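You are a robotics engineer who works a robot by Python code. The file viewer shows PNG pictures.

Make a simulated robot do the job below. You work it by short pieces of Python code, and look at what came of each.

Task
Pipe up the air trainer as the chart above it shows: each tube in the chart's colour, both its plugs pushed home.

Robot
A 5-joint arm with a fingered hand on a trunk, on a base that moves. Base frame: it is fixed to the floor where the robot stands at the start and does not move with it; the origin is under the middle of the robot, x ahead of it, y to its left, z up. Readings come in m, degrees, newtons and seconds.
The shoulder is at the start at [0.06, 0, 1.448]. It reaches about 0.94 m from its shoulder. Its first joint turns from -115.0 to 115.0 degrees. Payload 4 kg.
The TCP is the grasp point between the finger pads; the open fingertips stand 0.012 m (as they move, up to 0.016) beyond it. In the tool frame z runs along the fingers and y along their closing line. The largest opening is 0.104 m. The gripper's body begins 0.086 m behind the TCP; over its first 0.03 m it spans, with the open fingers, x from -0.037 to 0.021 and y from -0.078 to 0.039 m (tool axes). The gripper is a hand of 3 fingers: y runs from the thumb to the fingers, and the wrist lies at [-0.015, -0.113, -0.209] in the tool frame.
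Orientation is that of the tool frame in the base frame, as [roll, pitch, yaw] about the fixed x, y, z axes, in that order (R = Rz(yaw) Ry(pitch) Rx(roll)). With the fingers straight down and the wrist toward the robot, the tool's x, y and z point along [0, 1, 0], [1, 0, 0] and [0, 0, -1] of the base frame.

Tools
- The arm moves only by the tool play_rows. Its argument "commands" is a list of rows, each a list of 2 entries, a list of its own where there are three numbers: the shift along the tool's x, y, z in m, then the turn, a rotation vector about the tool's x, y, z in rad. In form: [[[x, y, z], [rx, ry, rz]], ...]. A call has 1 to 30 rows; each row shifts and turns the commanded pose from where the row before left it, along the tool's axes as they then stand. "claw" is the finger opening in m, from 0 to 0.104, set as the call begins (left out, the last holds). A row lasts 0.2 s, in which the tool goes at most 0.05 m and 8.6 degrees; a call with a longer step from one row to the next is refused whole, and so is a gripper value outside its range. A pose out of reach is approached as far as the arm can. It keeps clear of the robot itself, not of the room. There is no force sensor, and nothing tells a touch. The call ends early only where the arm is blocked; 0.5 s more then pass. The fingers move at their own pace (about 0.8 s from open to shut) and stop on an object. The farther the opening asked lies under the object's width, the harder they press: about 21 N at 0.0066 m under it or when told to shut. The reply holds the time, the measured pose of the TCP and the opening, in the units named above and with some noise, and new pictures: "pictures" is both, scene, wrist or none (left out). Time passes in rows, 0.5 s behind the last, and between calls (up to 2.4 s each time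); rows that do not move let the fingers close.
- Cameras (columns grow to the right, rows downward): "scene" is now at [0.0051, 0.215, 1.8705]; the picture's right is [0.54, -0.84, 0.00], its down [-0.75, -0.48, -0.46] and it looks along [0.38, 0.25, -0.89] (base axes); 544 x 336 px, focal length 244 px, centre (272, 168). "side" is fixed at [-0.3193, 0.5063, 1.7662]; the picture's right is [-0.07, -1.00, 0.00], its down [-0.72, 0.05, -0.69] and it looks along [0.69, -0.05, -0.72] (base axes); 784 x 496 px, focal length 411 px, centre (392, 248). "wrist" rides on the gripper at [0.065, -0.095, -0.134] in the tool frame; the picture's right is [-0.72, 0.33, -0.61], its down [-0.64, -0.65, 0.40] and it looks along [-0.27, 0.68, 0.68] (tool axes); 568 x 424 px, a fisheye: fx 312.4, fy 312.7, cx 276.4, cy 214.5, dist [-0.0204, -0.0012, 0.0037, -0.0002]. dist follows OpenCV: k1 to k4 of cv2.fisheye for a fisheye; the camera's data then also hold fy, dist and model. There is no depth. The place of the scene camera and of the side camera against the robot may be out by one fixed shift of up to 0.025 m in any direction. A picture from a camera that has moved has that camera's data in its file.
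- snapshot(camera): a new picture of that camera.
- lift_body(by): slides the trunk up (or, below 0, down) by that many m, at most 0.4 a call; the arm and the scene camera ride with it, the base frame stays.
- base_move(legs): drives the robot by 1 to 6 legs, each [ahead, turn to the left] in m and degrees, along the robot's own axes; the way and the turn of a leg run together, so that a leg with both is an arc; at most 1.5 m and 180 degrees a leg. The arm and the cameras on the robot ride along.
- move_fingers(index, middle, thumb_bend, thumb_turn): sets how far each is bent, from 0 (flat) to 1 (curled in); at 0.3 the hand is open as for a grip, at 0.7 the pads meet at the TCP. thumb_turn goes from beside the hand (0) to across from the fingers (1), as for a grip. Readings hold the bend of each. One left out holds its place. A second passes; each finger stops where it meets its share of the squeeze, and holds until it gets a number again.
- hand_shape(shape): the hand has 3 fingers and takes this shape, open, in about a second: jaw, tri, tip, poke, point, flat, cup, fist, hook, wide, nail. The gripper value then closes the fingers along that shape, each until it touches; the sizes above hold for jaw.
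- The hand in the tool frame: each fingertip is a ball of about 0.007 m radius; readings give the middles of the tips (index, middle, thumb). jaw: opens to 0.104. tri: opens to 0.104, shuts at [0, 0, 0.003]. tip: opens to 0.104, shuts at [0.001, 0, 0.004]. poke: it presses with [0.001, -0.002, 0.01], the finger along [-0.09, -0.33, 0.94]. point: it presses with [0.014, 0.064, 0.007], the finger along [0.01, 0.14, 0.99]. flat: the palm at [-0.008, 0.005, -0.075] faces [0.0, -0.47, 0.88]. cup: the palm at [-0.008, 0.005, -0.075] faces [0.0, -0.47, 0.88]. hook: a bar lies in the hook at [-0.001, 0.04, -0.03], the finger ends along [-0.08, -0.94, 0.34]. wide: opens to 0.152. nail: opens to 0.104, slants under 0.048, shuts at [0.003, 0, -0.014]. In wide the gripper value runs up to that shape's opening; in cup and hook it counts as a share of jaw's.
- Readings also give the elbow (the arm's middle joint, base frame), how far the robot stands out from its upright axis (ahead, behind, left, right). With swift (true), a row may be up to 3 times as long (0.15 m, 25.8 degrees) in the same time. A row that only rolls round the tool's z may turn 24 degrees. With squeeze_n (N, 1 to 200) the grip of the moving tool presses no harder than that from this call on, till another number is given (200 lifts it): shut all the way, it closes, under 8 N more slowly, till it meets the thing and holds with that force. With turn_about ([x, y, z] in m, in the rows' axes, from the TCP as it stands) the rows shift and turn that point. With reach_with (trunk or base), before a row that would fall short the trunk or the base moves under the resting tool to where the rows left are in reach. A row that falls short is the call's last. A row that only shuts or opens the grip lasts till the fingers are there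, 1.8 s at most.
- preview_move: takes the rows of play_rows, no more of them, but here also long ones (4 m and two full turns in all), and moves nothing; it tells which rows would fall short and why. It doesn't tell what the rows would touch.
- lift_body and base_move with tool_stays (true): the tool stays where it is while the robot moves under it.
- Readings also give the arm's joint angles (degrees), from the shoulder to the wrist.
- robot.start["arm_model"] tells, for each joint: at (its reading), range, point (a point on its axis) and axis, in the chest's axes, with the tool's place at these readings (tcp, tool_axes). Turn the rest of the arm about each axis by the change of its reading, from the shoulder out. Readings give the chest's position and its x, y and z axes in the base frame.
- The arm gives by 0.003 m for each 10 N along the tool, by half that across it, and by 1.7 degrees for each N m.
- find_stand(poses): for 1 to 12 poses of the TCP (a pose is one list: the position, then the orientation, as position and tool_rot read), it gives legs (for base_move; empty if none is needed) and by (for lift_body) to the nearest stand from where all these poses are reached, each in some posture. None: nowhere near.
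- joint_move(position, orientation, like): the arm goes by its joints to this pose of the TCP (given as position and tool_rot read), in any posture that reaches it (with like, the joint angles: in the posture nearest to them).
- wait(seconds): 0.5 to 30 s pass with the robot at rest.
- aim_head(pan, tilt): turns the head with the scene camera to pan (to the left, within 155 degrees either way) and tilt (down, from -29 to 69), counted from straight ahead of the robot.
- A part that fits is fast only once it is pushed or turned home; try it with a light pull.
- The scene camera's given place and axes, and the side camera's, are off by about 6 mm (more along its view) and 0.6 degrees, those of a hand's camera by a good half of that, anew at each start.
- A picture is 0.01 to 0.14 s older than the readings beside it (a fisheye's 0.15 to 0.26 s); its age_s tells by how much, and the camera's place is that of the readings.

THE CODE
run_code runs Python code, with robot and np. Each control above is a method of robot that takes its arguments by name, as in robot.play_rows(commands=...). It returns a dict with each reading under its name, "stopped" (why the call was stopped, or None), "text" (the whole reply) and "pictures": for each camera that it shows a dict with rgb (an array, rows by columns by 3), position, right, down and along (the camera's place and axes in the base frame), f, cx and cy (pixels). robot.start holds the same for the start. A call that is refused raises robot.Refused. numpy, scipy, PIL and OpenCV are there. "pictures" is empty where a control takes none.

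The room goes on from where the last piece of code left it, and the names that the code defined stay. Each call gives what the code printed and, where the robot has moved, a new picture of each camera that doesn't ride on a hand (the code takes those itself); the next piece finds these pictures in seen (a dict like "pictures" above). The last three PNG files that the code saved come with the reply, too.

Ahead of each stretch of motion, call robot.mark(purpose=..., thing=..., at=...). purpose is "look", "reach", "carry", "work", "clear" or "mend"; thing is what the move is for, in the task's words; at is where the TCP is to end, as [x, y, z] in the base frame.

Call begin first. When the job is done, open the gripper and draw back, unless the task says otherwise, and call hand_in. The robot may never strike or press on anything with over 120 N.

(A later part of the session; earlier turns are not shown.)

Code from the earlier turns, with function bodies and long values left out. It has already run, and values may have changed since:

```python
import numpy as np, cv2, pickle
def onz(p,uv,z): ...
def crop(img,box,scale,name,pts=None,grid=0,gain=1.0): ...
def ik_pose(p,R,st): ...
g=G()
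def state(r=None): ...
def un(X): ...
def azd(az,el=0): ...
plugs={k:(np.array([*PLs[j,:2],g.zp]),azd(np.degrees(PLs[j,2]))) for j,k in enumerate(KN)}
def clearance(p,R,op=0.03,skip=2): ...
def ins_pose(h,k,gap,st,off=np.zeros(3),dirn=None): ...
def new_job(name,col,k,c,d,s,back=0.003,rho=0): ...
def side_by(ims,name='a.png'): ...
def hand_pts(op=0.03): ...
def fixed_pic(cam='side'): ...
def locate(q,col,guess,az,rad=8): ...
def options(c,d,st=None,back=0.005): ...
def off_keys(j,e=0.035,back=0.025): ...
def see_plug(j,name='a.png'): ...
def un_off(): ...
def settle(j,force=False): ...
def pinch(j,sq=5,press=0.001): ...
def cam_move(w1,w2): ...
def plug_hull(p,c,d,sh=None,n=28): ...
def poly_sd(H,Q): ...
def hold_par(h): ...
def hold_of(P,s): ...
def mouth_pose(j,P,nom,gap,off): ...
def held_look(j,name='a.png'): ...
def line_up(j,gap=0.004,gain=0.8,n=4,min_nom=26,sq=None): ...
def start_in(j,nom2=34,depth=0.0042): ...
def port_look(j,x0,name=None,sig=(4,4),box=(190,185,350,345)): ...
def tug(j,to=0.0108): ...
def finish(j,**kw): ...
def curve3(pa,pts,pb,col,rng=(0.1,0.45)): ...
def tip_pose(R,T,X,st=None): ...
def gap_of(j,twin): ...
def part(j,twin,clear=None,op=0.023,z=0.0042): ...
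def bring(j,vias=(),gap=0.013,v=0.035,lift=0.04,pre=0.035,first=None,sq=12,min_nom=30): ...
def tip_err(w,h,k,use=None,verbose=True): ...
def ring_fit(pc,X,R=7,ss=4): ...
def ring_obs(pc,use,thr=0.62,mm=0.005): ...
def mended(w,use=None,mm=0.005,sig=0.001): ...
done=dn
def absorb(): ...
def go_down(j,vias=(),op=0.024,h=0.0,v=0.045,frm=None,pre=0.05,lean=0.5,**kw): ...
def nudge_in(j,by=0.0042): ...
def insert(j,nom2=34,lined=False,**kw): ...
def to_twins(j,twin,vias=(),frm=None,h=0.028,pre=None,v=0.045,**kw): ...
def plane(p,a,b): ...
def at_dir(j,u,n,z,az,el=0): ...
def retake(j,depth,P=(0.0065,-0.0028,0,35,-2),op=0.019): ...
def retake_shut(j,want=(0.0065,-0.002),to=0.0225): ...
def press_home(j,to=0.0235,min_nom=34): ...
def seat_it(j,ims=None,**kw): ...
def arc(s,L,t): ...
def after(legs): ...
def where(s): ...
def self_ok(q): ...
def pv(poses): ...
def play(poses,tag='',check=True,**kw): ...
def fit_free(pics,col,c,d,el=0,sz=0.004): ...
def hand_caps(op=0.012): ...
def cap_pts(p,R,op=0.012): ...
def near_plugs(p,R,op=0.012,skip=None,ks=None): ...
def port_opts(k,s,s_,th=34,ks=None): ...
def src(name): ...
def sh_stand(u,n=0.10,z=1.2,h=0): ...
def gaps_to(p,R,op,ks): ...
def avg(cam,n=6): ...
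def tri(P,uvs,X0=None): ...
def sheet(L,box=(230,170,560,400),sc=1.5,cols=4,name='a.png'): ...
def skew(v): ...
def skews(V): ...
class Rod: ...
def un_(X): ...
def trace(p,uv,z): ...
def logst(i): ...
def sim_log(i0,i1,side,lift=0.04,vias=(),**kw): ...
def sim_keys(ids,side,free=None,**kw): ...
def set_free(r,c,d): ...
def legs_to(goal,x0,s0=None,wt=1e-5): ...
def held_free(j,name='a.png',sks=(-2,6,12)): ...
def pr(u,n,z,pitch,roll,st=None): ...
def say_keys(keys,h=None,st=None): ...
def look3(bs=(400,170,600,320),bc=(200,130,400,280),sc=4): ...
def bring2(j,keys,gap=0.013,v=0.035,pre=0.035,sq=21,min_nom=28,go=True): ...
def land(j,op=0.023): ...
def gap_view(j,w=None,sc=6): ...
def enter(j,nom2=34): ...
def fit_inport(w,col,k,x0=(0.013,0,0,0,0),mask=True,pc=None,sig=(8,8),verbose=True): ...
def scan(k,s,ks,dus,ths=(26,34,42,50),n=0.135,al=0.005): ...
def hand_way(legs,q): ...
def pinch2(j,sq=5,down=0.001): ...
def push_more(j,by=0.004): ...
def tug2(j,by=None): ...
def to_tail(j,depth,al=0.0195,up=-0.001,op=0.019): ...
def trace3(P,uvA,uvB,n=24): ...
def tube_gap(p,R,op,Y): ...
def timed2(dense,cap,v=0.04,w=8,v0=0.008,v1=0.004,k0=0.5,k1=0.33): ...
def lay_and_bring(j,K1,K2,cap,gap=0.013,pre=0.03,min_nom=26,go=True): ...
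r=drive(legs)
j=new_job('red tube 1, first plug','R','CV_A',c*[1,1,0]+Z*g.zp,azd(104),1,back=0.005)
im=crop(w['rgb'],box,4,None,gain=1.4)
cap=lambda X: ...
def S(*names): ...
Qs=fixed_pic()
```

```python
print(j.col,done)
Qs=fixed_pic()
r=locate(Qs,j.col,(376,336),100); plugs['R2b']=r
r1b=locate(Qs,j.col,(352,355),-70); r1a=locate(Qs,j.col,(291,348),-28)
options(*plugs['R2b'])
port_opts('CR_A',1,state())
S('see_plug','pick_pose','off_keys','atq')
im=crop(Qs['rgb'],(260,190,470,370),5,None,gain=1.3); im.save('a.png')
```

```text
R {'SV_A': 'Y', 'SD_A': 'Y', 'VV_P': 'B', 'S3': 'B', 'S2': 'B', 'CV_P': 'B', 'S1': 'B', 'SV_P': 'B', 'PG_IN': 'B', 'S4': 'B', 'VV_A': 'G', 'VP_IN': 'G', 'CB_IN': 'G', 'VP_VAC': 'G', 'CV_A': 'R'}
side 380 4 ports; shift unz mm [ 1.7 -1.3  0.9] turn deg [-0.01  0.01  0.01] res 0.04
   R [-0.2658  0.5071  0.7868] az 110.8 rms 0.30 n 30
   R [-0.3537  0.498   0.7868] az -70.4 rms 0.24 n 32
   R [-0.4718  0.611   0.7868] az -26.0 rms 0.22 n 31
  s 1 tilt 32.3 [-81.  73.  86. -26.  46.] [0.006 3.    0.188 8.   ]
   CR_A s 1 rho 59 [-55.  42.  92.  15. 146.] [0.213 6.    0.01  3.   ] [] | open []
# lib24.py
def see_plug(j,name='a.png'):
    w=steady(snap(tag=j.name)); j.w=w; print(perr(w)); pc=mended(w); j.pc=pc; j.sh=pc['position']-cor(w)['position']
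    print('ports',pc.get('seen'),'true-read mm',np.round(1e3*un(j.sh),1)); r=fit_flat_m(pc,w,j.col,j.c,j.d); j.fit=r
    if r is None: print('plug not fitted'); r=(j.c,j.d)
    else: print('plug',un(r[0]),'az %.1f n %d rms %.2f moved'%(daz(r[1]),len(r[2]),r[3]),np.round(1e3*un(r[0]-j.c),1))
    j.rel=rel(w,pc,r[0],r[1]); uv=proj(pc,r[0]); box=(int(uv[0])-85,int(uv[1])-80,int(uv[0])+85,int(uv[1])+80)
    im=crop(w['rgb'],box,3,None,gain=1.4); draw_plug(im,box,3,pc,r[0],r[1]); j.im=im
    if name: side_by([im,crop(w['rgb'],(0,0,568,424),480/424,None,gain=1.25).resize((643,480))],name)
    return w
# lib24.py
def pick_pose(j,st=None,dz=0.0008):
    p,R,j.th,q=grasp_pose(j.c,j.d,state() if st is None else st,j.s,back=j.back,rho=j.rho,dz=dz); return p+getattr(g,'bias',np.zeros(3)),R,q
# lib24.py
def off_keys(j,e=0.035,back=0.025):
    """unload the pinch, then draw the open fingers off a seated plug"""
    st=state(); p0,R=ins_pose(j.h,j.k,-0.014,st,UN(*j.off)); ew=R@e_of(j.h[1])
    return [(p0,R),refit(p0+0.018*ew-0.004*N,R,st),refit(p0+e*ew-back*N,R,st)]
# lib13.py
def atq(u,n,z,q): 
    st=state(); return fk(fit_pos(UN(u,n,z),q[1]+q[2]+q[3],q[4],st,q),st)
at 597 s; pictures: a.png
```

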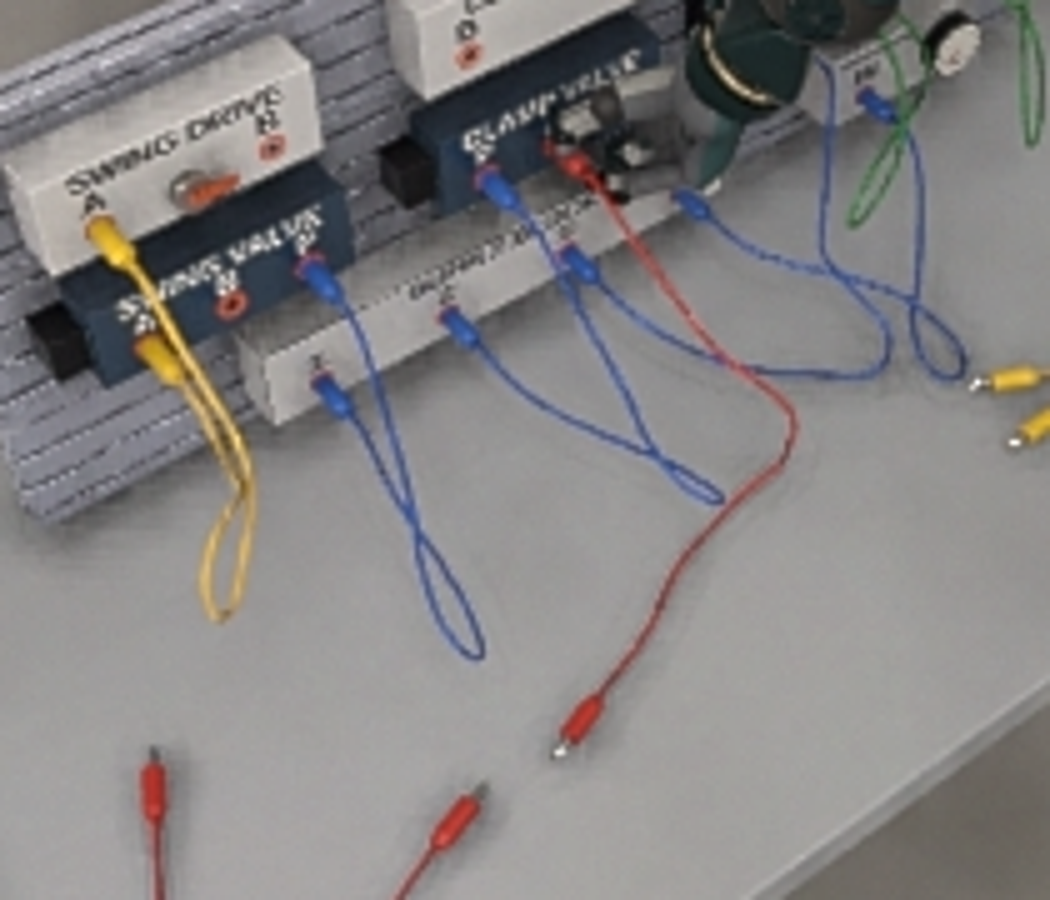

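```python
c,d=plugs['R2b']; plugs['R1b']=r1b; plugs['R1a']=r1a
for a in (100,105,110.8,115,120,125): print(a,end=''); options(c,azd(a))
S('grasp_pose','th_level','grasp_R','timed','timed2','dense_path','cap_pts')
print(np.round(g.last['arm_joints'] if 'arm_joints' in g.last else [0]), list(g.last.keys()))
```

```text
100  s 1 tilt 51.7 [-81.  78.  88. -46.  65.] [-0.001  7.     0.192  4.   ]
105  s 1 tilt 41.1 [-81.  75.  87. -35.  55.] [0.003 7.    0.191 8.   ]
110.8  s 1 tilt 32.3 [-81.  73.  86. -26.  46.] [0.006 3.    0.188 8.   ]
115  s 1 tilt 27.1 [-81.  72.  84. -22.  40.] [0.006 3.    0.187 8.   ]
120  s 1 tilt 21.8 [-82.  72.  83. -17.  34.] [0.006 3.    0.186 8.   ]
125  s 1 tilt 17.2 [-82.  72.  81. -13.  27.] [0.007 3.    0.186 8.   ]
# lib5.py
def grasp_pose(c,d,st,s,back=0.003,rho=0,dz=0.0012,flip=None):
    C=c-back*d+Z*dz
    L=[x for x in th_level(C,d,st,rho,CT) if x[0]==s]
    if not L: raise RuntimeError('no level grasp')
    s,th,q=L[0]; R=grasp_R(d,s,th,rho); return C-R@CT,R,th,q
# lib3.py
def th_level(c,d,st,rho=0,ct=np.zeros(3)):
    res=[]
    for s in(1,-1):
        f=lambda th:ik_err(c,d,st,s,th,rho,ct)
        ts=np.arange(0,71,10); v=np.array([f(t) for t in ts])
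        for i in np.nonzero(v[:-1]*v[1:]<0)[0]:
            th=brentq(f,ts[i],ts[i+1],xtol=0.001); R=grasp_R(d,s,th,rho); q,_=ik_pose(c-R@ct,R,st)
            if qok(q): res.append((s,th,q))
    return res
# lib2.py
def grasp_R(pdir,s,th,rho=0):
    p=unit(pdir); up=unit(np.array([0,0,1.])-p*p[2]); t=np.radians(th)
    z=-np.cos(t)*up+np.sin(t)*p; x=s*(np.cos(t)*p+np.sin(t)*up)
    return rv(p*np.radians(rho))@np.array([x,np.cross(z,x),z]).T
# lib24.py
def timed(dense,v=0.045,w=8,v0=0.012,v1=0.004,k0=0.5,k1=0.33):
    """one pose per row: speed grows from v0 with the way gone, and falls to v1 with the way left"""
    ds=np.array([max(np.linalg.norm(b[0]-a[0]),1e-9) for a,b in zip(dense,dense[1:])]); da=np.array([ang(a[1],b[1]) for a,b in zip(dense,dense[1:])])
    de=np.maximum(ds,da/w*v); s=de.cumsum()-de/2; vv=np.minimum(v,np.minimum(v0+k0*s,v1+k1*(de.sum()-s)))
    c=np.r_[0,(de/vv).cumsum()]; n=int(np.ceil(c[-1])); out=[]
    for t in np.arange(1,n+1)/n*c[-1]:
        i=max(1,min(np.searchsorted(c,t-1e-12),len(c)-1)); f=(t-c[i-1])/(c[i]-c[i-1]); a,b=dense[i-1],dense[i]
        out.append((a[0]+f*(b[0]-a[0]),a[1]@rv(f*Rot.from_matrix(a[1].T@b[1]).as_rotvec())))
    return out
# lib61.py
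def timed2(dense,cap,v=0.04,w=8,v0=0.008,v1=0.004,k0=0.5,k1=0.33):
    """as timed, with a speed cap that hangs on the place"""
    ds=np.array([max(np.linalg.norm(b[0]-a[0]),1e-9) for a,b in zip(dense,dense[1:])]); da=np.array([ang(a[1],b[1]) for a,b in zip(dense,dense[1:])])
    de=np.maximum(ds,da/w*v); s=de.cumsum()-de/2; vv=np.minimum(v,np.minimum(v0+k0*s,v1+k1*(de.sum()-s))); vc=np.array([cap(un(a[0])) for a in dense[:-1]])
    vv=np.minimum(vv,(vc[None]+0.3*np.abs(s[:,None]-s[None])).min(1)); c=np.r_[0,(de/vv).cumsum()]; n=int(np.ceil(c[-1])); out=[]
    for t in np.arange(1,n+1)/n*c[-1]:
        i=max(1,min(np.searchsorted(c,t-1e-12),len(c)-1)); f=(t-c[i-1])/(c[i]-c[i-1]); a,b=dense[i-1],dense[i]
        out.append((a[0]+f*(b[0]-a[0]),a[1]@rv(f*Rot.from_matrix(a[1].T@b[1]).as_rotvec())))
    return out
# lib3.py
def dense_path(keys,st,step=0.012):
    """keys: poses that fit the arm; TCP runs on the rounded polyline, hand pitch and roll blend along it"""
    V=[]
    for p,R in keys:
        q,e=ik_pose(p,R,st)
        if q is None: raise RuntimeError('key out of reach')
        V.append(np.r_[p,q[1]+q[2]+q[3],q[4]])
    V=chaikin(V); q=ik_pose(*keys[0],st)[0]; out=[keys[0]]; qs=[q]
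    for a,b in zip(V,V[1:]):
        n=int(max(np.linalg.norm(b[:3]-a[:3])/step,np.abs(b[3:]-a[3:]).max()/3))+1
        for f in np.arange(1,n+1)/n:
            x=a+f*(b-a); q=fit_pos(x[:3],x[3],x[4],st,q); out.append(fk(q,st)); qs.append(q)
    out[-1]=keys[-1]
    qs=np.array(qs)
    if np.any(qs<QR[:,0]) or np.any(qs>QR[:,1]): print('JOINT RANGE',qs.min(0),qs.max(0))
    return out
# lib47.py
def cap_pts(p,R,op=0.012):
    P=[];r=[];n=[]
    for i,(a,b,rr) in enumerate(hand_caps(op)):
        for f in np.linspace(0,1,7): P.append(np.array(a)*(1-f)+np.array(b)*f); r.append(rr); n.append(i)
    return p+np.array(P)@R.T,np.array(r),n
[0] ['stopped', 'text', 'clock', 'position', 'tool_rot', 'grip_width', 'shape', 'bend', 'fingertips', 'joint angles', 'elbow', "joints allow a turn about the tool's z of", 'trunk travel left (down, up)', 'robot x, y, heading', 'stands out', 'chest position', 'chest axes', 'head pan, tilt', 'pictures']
at 597 s; pictures: none, as the robot has not moved
```

```python
jp=j; print([np.round(un(k[0]),3) for k in off_keys(jp)])
j=new_job('red tube 1, second plug','R','CR_A',c,azd(108),1,back=0.006)
w=go_down(j,[(-0.07,0.62,1.0,0.25),(-0.20,0.51,0.93,0.85)],frm=jp,op=0.023,h=0.02)
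```

```text
[array([-0.103,  0.753,  0.927]), array([-0.087,  0.749,  0.935]), array([-0.072,  0.728,  0.943])]
tilt 36.1 q [-81.  74.  87. -30.  50.] clear [0.003 7.    0.189 8.   ]
24 min clearance table 0.024 panel 0.010
pic 381 off cmd mm [-0.6 -1.9 -1.3] deg [-0.01 -0.1   0.05]
ports ['res 0.0'] true-read mm [0.6 1.5 1.4]
plug [-0.2684  0.5093  0.7868] az 111.1 n 98 rms 0.23 moved [-2.6  2.2  0. ]
in tool: along 13.9 up -21.0 y 3.3 tilt 35.8 skew -3.2
at 603 s; pictures: scene, side, a.png
```

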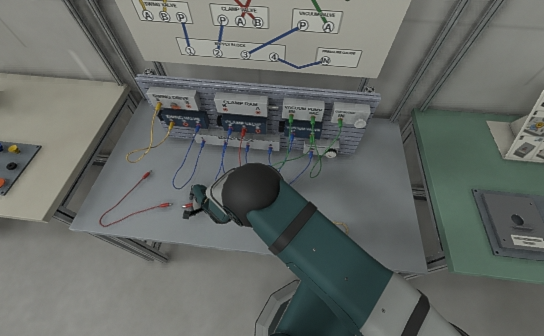

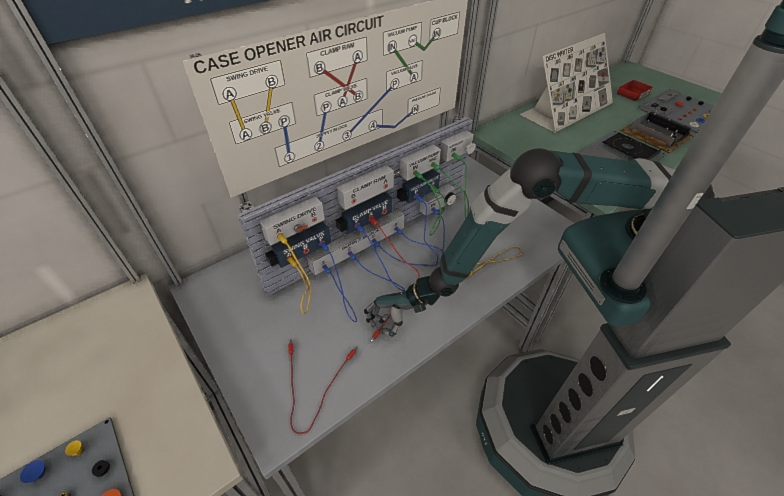

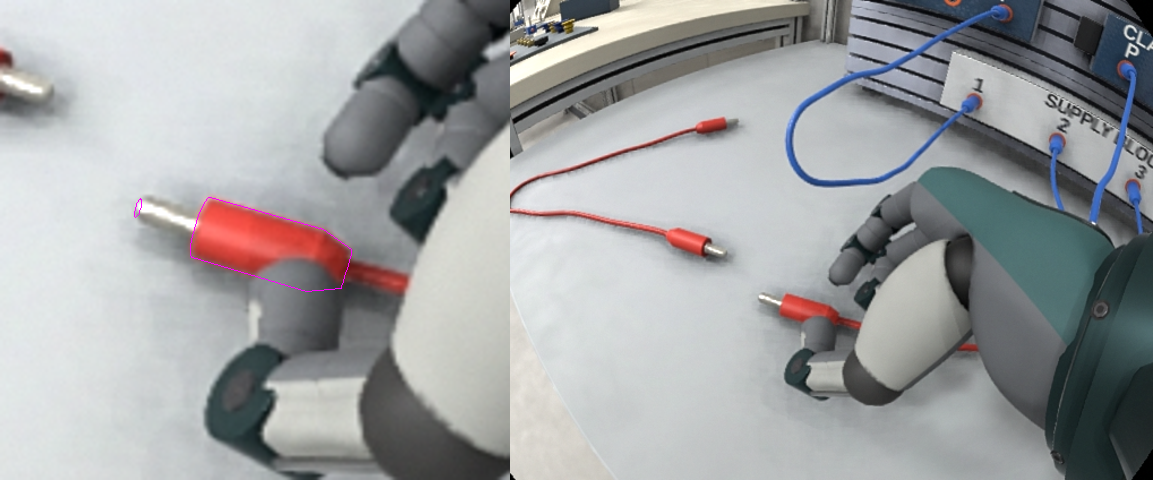

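```python
cf,df=fit_free([Qs,j.pc],'R',j.fit[0],j.fit[1])
print('bias',getattr(g,'bias',None))
j.c=j.fit[0]-j.sh*[1,1,0]*0.7; j.d=azd(108.5)
w=land(j)
```

```text
free fit [-0.2673  0.5078  0.7894] az 111.8 el 2.3 [30, 100] rms 0.44 sd [0.1 0.4 0.5 1.  1.3]
bias None
tilt 35.1 [-81.  74.  86. -29.  49.]
pic 382 off cmd mm [-0.5 -1.3  1. ] deg [-0.01  0.27  0.05]
ports ['res 0.0'] true-read mm [0.6 1.5 1.4]
plug [-0.268   0.5089  0.7868] az 109.9 n 132 rms 0.25 moved [0.8 0.6 0. ]
in tool: along 5.2 up -3.2 y 0.2 tilt 35.4 skew -1.4
at 604 s; pictures: scene, side, a.png
```

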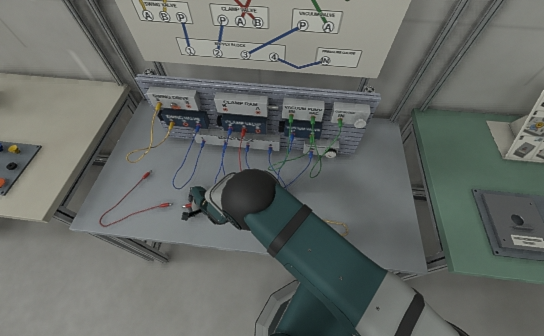

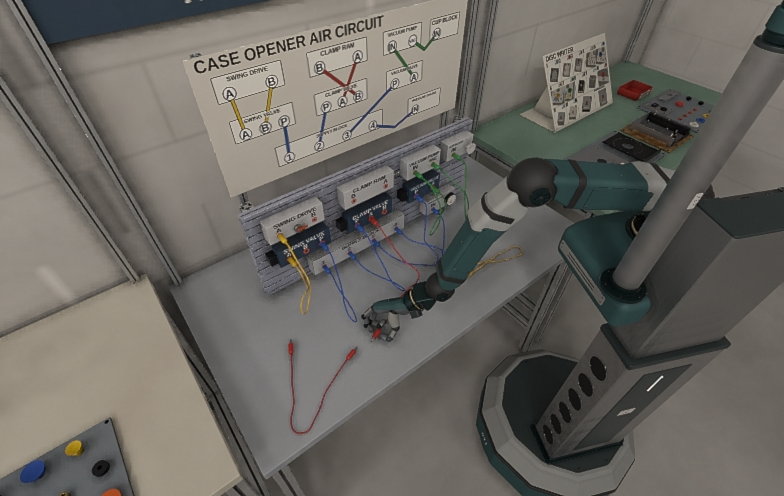

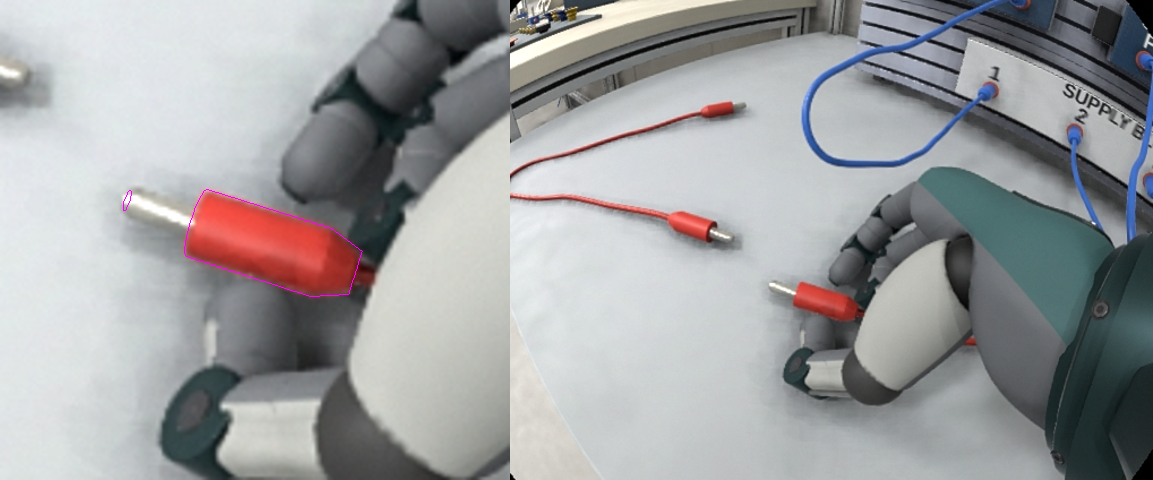

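```python
for px in [(600,690),(650,625),(690,555),(730,505),(780,460),(795,420)]:
    print(np.round(un(onz(Qs,(260+px[0]/5,190+px[1]/5),g.zp-0.004)),3))
print('blue apex',np.round(un(onz(Qs,(260+722/5,190+500/5),0.85)),3), 'cam',un(Qs['position']))
ct,dt=j.rel; j.h=hold_of([0.0045,-0.0035,0,j.th-3,0],j.s)
q=ik_pose(*g.cmd,state())[0]; print(q,q[1:4].sum())
goal=mouth_pose(j,hold_par(j.h),32,0.013,g.off); q=ik_pose(*goal,state())[0]; print(q,q[1:4].sum())
K=[pr(-0.262,0.50,0.85,132,52),pr(-0.20,0.49,0.94,138,80),pr(-0.10,0.56,1.02,145,125)]
poses=bring2(j,K,go=False)
```

```text
[-0.245  0.517  0.783]
[-0.197  0.534  0.783]
[-0.148  0.559  0.783]
[-0.106  0.573  0.783]
[-0.06   0.582  0.783]
[-0.032  0.6    0.783]
blue apex [-0.142  0.539  0.85 ] cam [-0.6065  0.001   1.7603]
[-81.0354  73.9904  85.5605 -28.7791  49.4688] 130.77184522727964
[-56.4147  38.6514  98.0272  13.6448 145.5422] 150.3233831680631
23 min clearance table 0.016 panel 0.038
   [-0.269  0.508  0.775] q [-81.  74.  86. -29.  49.] az 108 el 3
   [-0.262  0.5    0.85 ] q [-81.  62.  96. -25.  52.] az 107 el 4
   [-0.2   0.49  0.94] q [-79.  43. 114. -19.  80.] az 82 el 12
   [-0.1   0.56  1.02] q [-69.  28. 122.  -5. 125.] az 30 el 9
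   [-0.047  0.691  1.022] q [-58.  35. 106.   9. 148.] az -0 el 0
   [-0.047  0.726  1.022] q [-56.  39.  98.  13. 146.] az 0 el -0
[]
at 604 s; pictures: scene, side
```

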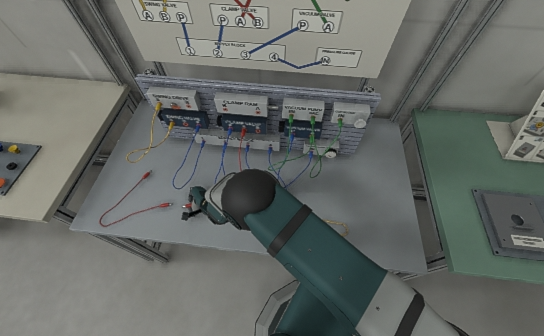

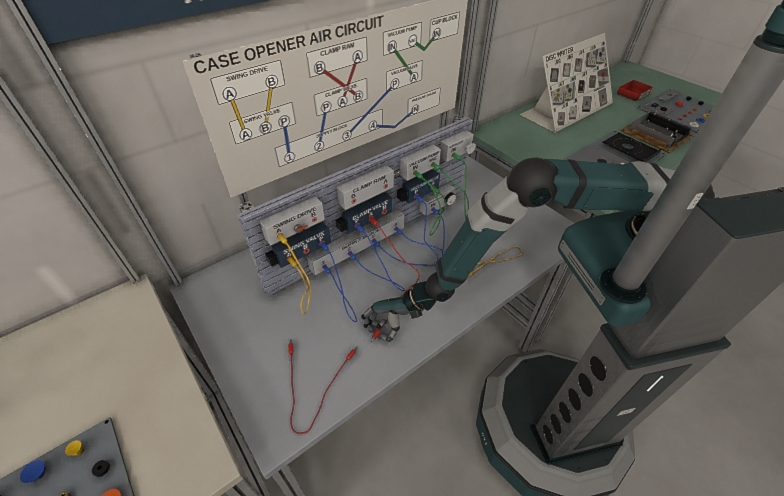

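```python
K=[pr(-0.255,0.49,0.83,133,56),pr(-0.18,0.475,0.92,139,86),pr(-0.09,0.56,1.02,145,127)]
poses=bring2(j,K,go=False)
pinch2(j)
w=bring2(j,K,sq=15,min_nom=28)
```

```text
22 min clearance table 0.015 panel 0.038
   [-0.269  0.508  0.775] q [-81.  74.  86. -29.  49.] az 108 el 3
   [-0.255  0.49   0.83 ] q [-82.  64.  96. -27.  56.] az 104 el 5
   [-0.18   0.475  0.92 ] q [-79.  44. 118. -23.  86.] az 76 el 13
   [-0.09  0.56  1.02] q [-68.  27. 123.  -6. 127.] az 28 el 9
   [-0.047  0.691  1.022] q [-58.  35. 106.   9. 148.] az -0 el 0
   [-0.047  0.726  1.022] q [-56.  39.  98.  13. 146.] az 0 el -0
[]
closed to 0.015 over cmd 0.9 mm
22 min clearance table 0.014 panel 0.038
t 609.9 tcp unz [-0.0466  0.7239  1.0232] err mm (u,n,z) [ 0.2 -2.1  1.2] rot err [ 0.08 -0.02  0.04] w 0.0066 q [-56.5  38.2  98.7  13.2 145.7] chest [ 0.2459 -0.1688  8.6325  1.1985]
held: along 4.8 up -3.9 y 0.3 tilt 29.2 skew -5.5 n 96 rms 0.19 w 0.0066
   pic 383 tip-port mm [  0.9 -12.1   5.4] cmd [  0.6 -12.4   1.6] az 0.4 el 6.3 ['CR_B 0.97', 'CR_A 0.97', 'SV_B 0.94', 'CV_B 0.94', 'res 0.3'] true-read [0.2 1.6 1.4]
at 610 s; pictures: scene, side, a.png
```

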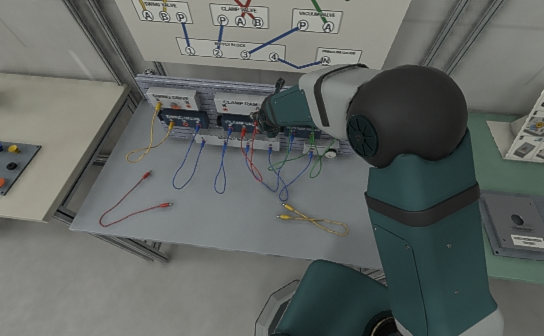

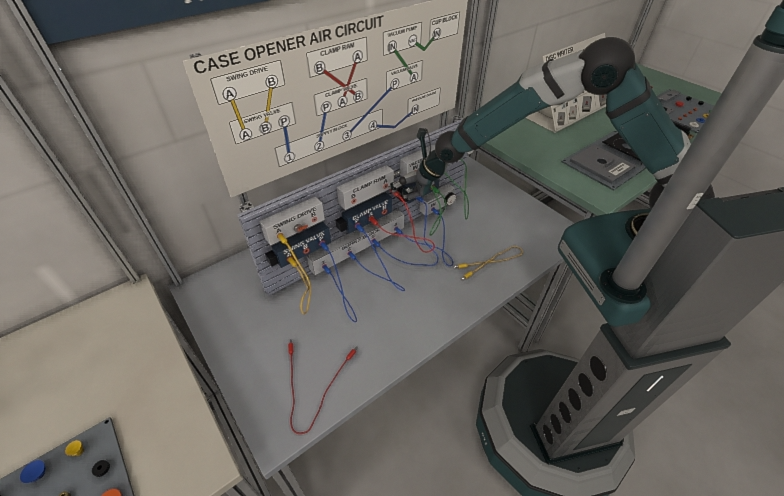

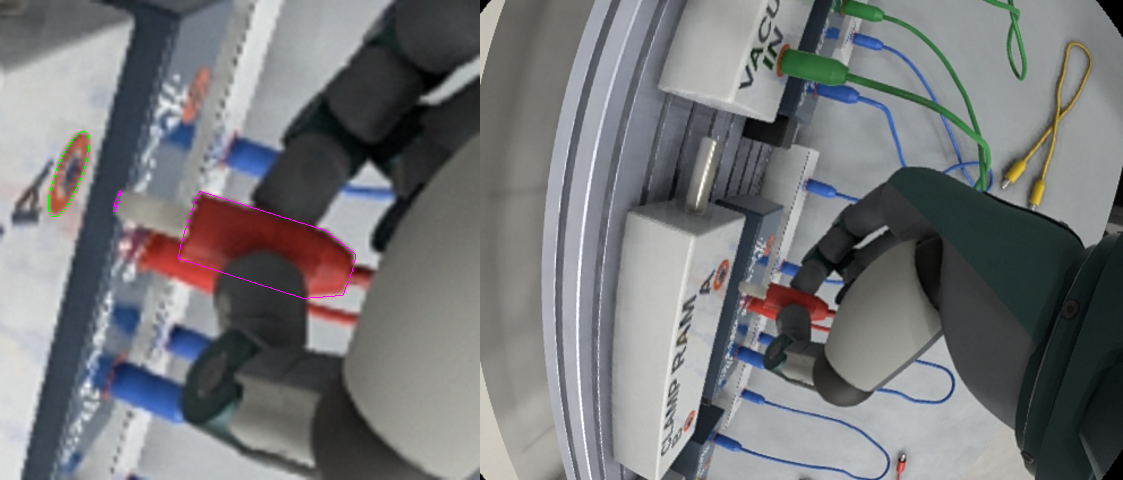

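```python
w=line_up(j,min_nom=29); side_by([j.im,gap_view(j).resize((600,480))])
```

```text
min clearance table 0.214 panel 0.025
held: along 4.7 up -3.8 y 0.2 tilt 28.4 skew -5.2 n 112 rms 0.28 w 0.0066
   pic 384 tip-port mm [ 0.5 -2.4 -0.6] cmd [ 0.3 -4.  -2.8] az -1.0 el 0.2 ['CR_B 0.96', 'CV_B 0.95', 'res 0.3'] true-read [-0.4  1.2  1.1]
at 611 s; pictures: scene, side, a.png
```

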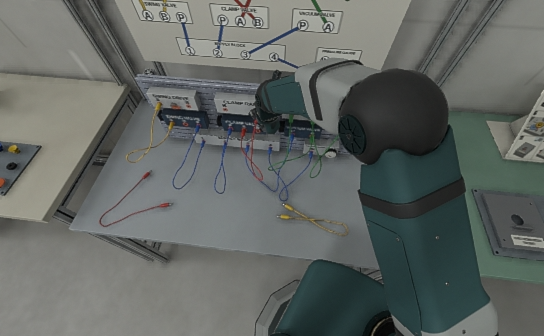

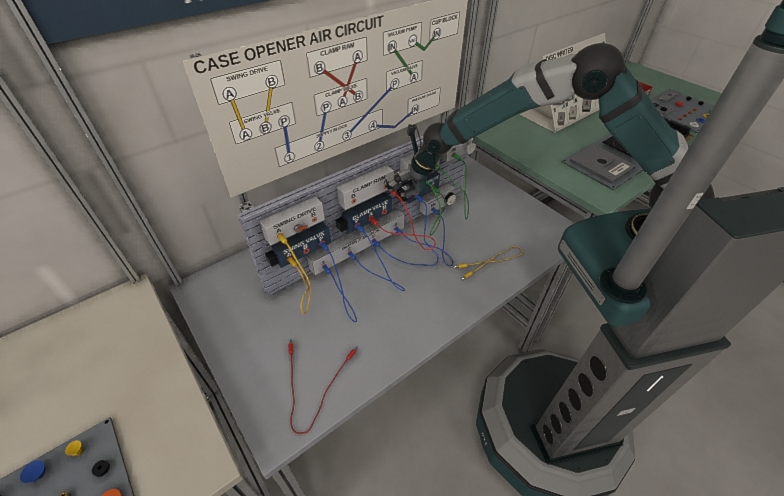

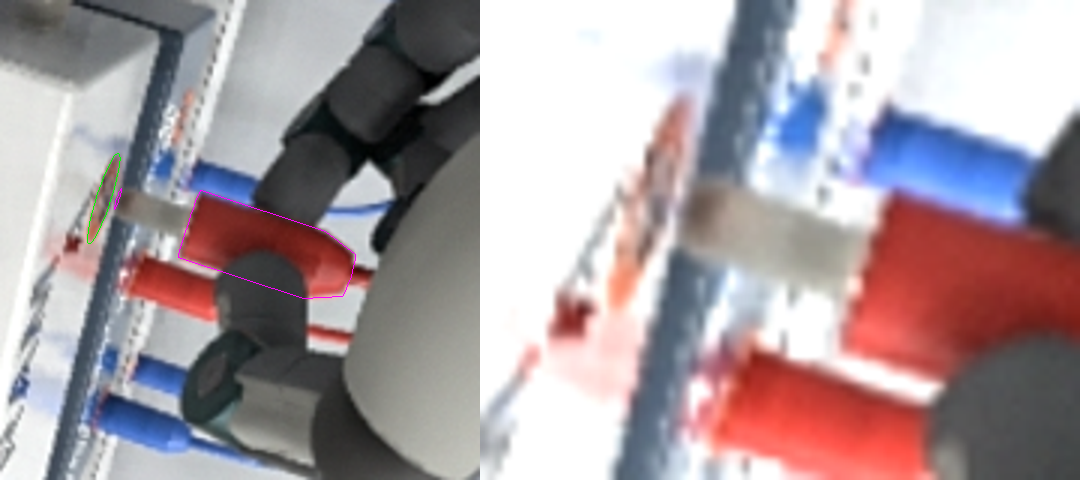

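```python
enter(j,34)
```

```text
off [-0.2  0.  -2.3]
min clearance table 0.213 panel 0.018
pic 385 CR_A depth 4.1 mm az -2.3 el 1.2 off [-0.  -0.1] n 96 rms 0.29 sd [0.1 0.5 1.1]
    ['CR_B 0.97', 'CV_B 0.95', 'res 0.0'] in tool: along 4.2 up -3.6 y -0.2 tilt 31.5 skew -5.2
at 613 s; pictures: scene, side, a.png
```

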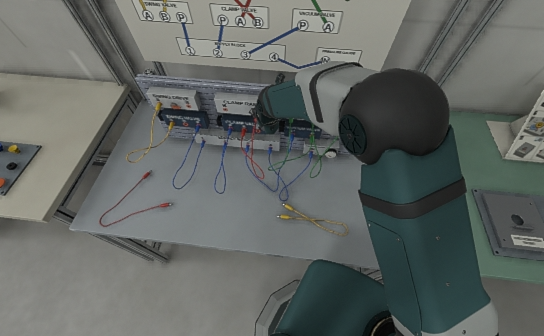

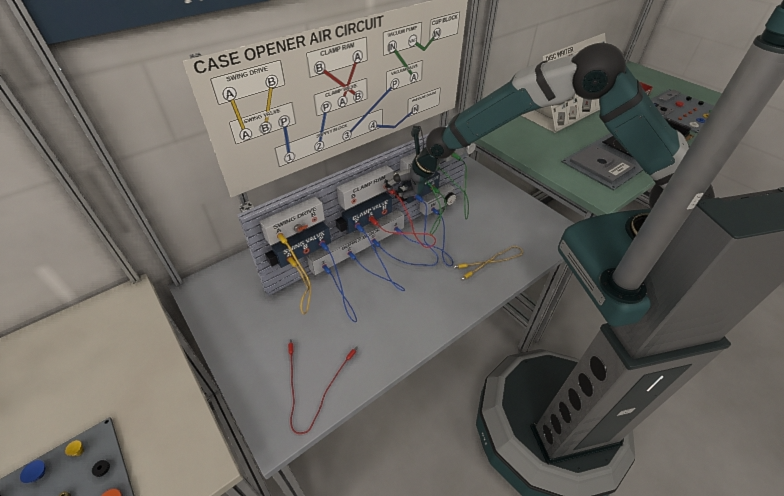

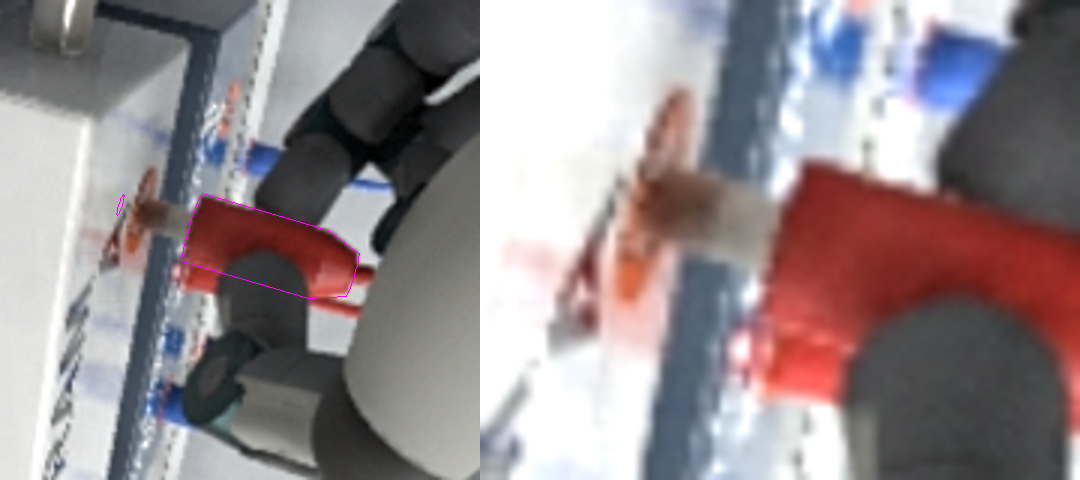

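```python
print(seat_it(j,min_nom=34))
```

```text
off [ 0.3  0.  -1.9]
   behind cmd 7.4 mm, w 0.0063
pic 386 CR_A depth 14.2 mm az 0.5 el 2.4 off [0.8 0.3] n 88 rms 0.36 sd [0.1 0.9 2. ]
    ['CR_B 0.96', 'CV_B 0.84', 'res 0.1'] in tool: along -0.2 up -3.5 y -0.0 tilt 33.3 skew -5.9
   ahead of cmd 3.0 mm, w 0.0057
pic 387 CR_A depth 14.0 mm az -2.6 el 3.0 off [0.2 0.3] n 85 rms 0.43 sd [0.1 0.9 1.9]
    ['CR_B 0.98', 'CV_B 0.94', 'res 0.1'] in tool: along 2.4 up -4.1 y 0.3 tilt 30.3 skew -4.9
HOME CR_A
True
at 617 s; pictures: scene, side, a.png
```

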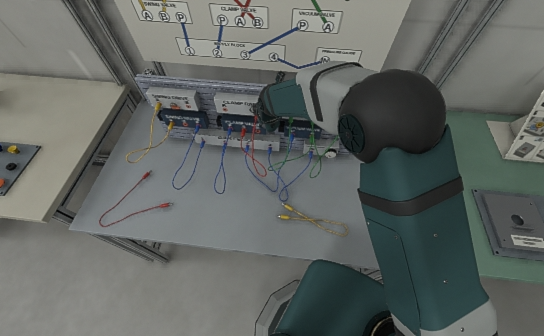

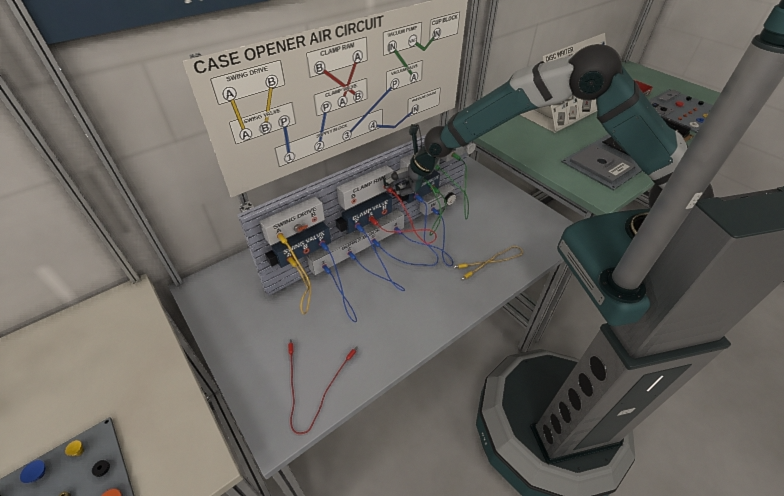

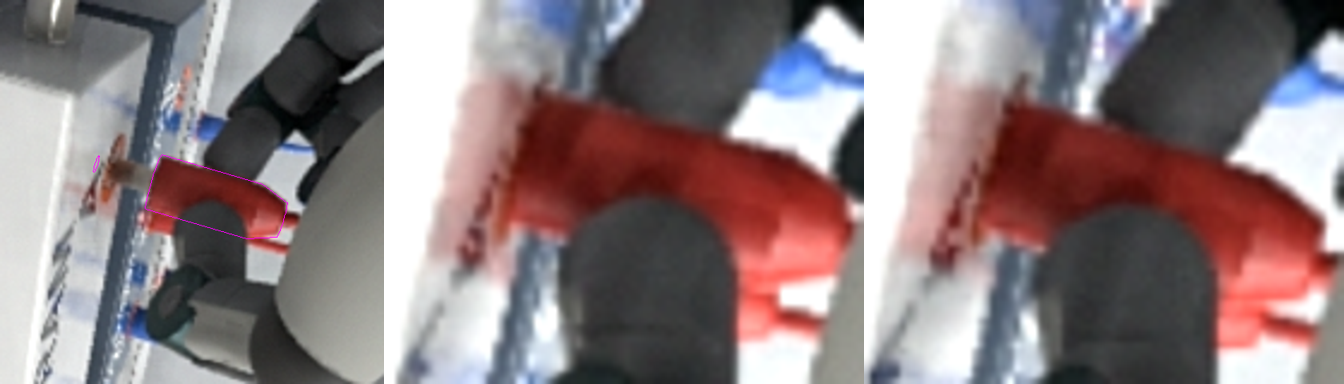

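```python
S('sh_stand','legs_to','hand_way','drive','solve_axis','to_twins','part','tri','look3','held_free')
import inspect
for u in (-0.35,-0.25,-0.15,-0.05,0.05,0.12):
    s_=sh_stand(u,0.14,h=-25); print('shoulder u',u)
    for a in (-26,-16,-10): print('  R1a az',a,end=''); options(plugs['R1a'][0],azd(a),s_)
    port_opts('CR_B',-1,s_)
```

```text
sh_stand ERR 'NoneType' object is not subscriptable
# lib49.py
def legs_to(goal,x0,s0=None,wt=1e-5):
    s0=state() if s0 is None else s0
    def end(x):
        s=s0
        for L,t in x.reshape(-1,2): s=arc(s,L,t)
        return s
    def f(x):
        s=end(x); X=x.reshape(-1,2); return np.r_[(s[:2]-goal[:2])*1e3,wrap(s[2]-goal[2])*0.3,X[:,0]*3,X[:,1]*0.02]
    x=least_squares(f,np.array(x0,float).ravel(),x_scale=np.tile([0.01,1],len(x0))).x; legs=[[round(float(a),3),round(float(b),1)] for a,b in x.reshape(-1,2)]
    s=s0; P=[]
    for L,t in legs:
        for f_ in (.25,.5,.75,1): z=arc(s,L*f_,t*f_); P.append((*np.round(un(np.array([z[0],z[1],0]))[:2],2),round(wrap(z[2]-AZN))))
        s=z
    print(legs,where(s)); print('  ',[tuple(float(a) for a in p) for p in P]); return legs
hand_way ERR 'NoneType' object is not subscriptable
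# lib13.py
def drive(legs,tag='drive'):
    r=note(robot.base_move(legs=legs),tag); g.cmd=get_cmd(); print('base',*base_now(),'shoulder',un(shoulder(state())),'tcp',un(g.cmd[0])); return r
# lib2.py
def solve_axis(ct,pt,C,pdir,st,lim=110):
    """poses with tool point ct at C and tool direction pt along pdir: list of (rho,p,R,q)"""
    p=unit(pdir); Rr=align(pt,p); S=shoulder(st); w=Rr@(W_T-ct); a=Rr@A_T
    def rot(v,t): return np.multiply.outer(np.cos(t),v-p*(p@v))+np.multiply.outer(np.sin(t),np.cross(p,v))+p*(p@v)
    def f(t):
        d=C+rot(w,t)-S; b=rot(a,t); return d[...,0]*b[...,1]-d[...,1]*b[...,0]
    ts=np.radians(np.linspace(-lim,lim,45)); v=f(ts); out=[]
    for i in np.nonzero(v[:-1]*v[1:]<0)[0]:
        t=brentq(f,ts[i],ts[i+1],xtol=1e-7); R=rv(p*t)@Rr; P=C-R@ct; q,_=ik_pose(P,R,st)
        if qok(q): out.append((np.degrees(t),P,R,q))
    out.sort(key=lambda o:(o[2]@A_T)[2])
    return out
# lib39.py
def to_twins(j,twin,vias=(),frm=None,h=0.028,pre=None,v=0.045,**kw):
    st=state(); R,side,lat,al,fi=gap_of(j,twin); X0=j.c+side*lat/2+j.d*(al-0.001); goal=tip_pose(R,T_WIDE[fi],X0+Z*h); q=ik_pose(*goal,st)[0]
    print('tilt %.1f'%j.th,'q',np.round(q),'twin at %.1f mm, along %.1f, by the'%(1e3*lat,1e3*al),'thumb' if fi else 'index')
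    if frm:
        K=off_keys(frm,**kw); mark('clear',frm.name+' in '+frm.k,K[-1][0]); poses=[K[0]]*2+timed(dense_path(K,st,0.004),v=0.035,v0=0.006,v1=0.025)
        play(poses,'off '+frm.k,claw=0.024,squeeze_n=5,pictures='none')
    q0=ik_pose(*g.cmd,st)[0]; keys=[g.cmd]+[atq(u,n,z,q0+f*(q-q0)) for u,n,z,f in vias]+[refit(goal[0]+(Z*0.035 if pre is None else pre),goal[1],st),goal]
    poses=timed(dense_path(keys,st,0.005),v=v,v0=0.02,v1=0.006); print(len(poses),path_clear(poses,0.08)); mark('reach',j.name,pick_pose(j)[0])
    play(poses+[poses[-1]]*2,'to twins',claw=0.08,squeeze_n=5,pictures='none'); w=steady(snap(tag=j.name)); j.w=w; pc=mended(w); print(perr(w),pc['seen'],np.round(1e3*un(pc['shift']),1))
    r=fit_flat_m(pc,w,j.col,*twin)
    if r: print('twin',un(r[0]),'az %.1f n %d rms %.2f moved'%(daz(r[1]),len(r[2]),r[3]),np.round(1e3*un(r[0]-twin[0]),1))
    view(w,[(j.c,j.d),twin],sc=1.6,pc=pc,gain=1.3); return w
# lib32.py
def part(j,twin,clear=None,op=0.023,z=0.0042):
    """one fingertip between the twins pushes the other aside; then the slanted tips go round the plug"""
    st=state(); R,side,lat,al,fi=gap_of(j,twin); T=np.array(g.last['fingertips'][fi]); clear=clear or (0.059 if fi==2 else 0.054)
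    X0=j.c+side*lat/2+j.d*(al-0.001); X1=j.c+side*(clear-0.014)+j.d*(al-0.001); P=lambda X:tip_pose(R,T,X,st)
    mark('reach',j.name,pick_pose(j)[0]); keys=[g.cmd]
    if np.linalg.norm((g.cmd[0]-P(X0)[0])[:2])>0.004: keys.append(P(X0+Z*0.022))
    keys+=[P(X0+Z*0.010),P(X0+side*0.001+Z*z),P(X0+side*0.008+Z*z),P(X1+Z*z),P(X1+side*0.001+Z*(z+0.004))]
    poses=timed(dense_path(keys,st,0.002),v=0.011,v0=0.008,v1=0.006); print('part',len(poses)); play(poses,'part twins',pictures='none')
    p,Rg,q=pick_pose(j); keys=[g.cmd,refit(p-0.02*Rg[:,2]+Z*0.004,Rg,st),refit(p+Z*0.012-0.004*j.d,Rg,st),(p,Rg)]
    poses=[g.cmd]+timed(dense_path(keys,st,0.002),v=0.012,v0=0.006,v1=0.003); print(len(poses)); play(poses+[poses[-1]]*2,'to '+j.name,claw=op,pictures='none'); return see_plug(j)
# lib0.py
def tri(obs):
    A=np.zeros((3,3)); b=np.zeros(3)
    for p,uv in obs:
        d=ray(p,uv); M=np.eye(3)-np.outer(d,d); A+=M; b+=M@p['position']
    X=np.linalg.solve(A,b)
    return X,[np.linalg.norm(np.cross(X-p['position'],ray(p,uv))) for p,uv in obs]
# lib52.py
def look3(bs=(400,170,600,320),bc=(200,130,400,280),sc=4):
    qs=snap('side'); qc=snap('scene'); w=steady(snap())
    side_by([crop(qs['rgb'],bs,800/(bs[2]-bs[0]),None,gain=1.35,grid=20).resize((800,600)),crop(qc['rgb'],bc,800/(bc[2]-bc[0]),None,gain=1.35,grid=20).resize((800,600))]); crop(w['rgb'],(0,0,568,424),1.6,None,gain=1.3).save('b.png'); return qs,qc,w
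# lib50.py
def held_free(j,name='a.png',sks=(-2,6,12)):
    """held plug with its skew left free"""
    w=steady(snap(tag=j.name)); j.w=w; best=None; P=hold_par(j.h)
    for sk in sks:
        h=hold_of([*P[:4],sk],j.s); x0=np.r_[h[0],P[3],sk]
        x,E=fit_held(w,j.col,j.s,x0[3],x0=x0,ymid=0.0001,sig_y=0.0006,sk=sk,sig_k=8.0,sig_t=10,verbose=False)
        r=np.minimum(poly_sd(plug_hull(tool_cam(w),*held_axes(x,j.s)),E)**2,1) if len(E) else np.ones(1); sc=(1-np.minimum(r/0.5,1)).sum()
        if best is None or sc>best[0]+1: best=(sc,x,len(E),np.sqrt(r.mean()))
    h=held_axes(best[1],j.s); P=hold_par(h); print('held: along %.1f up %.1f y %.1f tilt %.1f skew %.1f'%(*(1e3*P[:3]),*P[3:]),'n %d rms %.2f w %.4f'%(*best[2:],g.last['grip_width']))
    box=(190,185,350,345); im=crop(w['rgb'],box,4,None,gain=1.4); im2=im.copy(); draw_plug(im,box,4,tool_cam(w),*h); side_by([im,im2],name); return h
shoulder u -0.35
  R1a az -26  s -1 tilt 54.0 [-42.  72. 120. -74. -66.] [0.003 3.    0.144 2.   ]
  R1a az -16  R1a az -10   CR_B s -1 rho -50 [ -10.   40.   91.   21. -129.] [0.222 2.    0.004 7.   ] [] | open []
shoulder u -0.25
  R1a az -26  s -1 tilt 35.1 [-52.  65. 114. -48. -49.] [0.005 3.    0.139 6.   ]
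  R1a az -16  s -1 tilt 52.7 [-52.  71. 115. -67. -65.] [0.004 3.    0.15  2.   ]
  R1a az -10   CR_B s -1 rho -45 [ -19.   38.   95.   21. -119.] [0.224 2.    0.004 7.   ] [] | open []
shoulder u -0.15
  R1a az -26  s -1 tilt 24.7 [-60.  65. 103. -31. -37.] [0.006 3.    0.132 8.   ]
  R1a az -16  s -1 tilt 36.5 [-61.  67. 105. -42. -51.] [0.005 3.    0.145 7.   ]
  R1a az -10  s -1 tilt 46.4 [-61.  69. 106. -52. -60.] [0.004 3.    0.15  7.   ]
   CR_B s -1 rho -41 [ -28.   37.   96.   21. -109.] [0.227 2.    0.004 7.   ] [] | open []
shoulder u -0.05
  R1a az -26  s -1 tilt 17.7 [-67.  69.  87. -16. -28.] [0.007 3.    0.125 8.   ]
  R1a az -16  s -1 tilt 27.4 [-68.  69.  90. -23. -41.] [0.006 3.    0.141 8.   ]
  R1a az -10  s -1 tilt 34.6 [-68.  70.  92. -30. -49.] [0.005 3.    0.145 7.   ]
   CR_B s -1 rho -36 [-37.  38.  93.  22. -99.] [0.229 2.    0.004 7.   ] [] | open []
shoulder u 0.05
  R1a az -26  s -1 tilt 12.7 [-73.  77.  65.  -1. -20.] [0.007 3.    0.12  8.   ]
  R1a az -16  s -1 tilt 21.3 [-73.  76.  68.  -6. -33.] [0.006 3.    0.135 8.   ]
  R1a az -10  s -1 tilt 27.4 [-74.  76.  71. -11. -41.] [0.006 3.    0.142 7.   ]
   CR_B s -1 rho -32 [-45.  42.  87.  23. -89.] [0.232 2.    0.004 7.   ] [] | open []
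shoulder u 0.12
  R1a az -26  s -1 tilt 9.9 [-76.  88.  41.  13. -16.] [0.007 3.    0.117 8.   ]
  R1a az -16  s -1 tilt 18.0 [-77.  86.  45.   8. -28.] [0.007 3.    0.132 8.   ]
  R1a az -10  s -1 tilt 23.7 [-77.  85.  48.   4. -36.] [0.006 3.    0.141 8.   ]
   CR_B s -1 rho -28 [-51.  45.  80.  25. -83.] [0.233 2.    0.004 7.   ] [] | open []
at 617 s; pictures: none, as the robot has not moved
```

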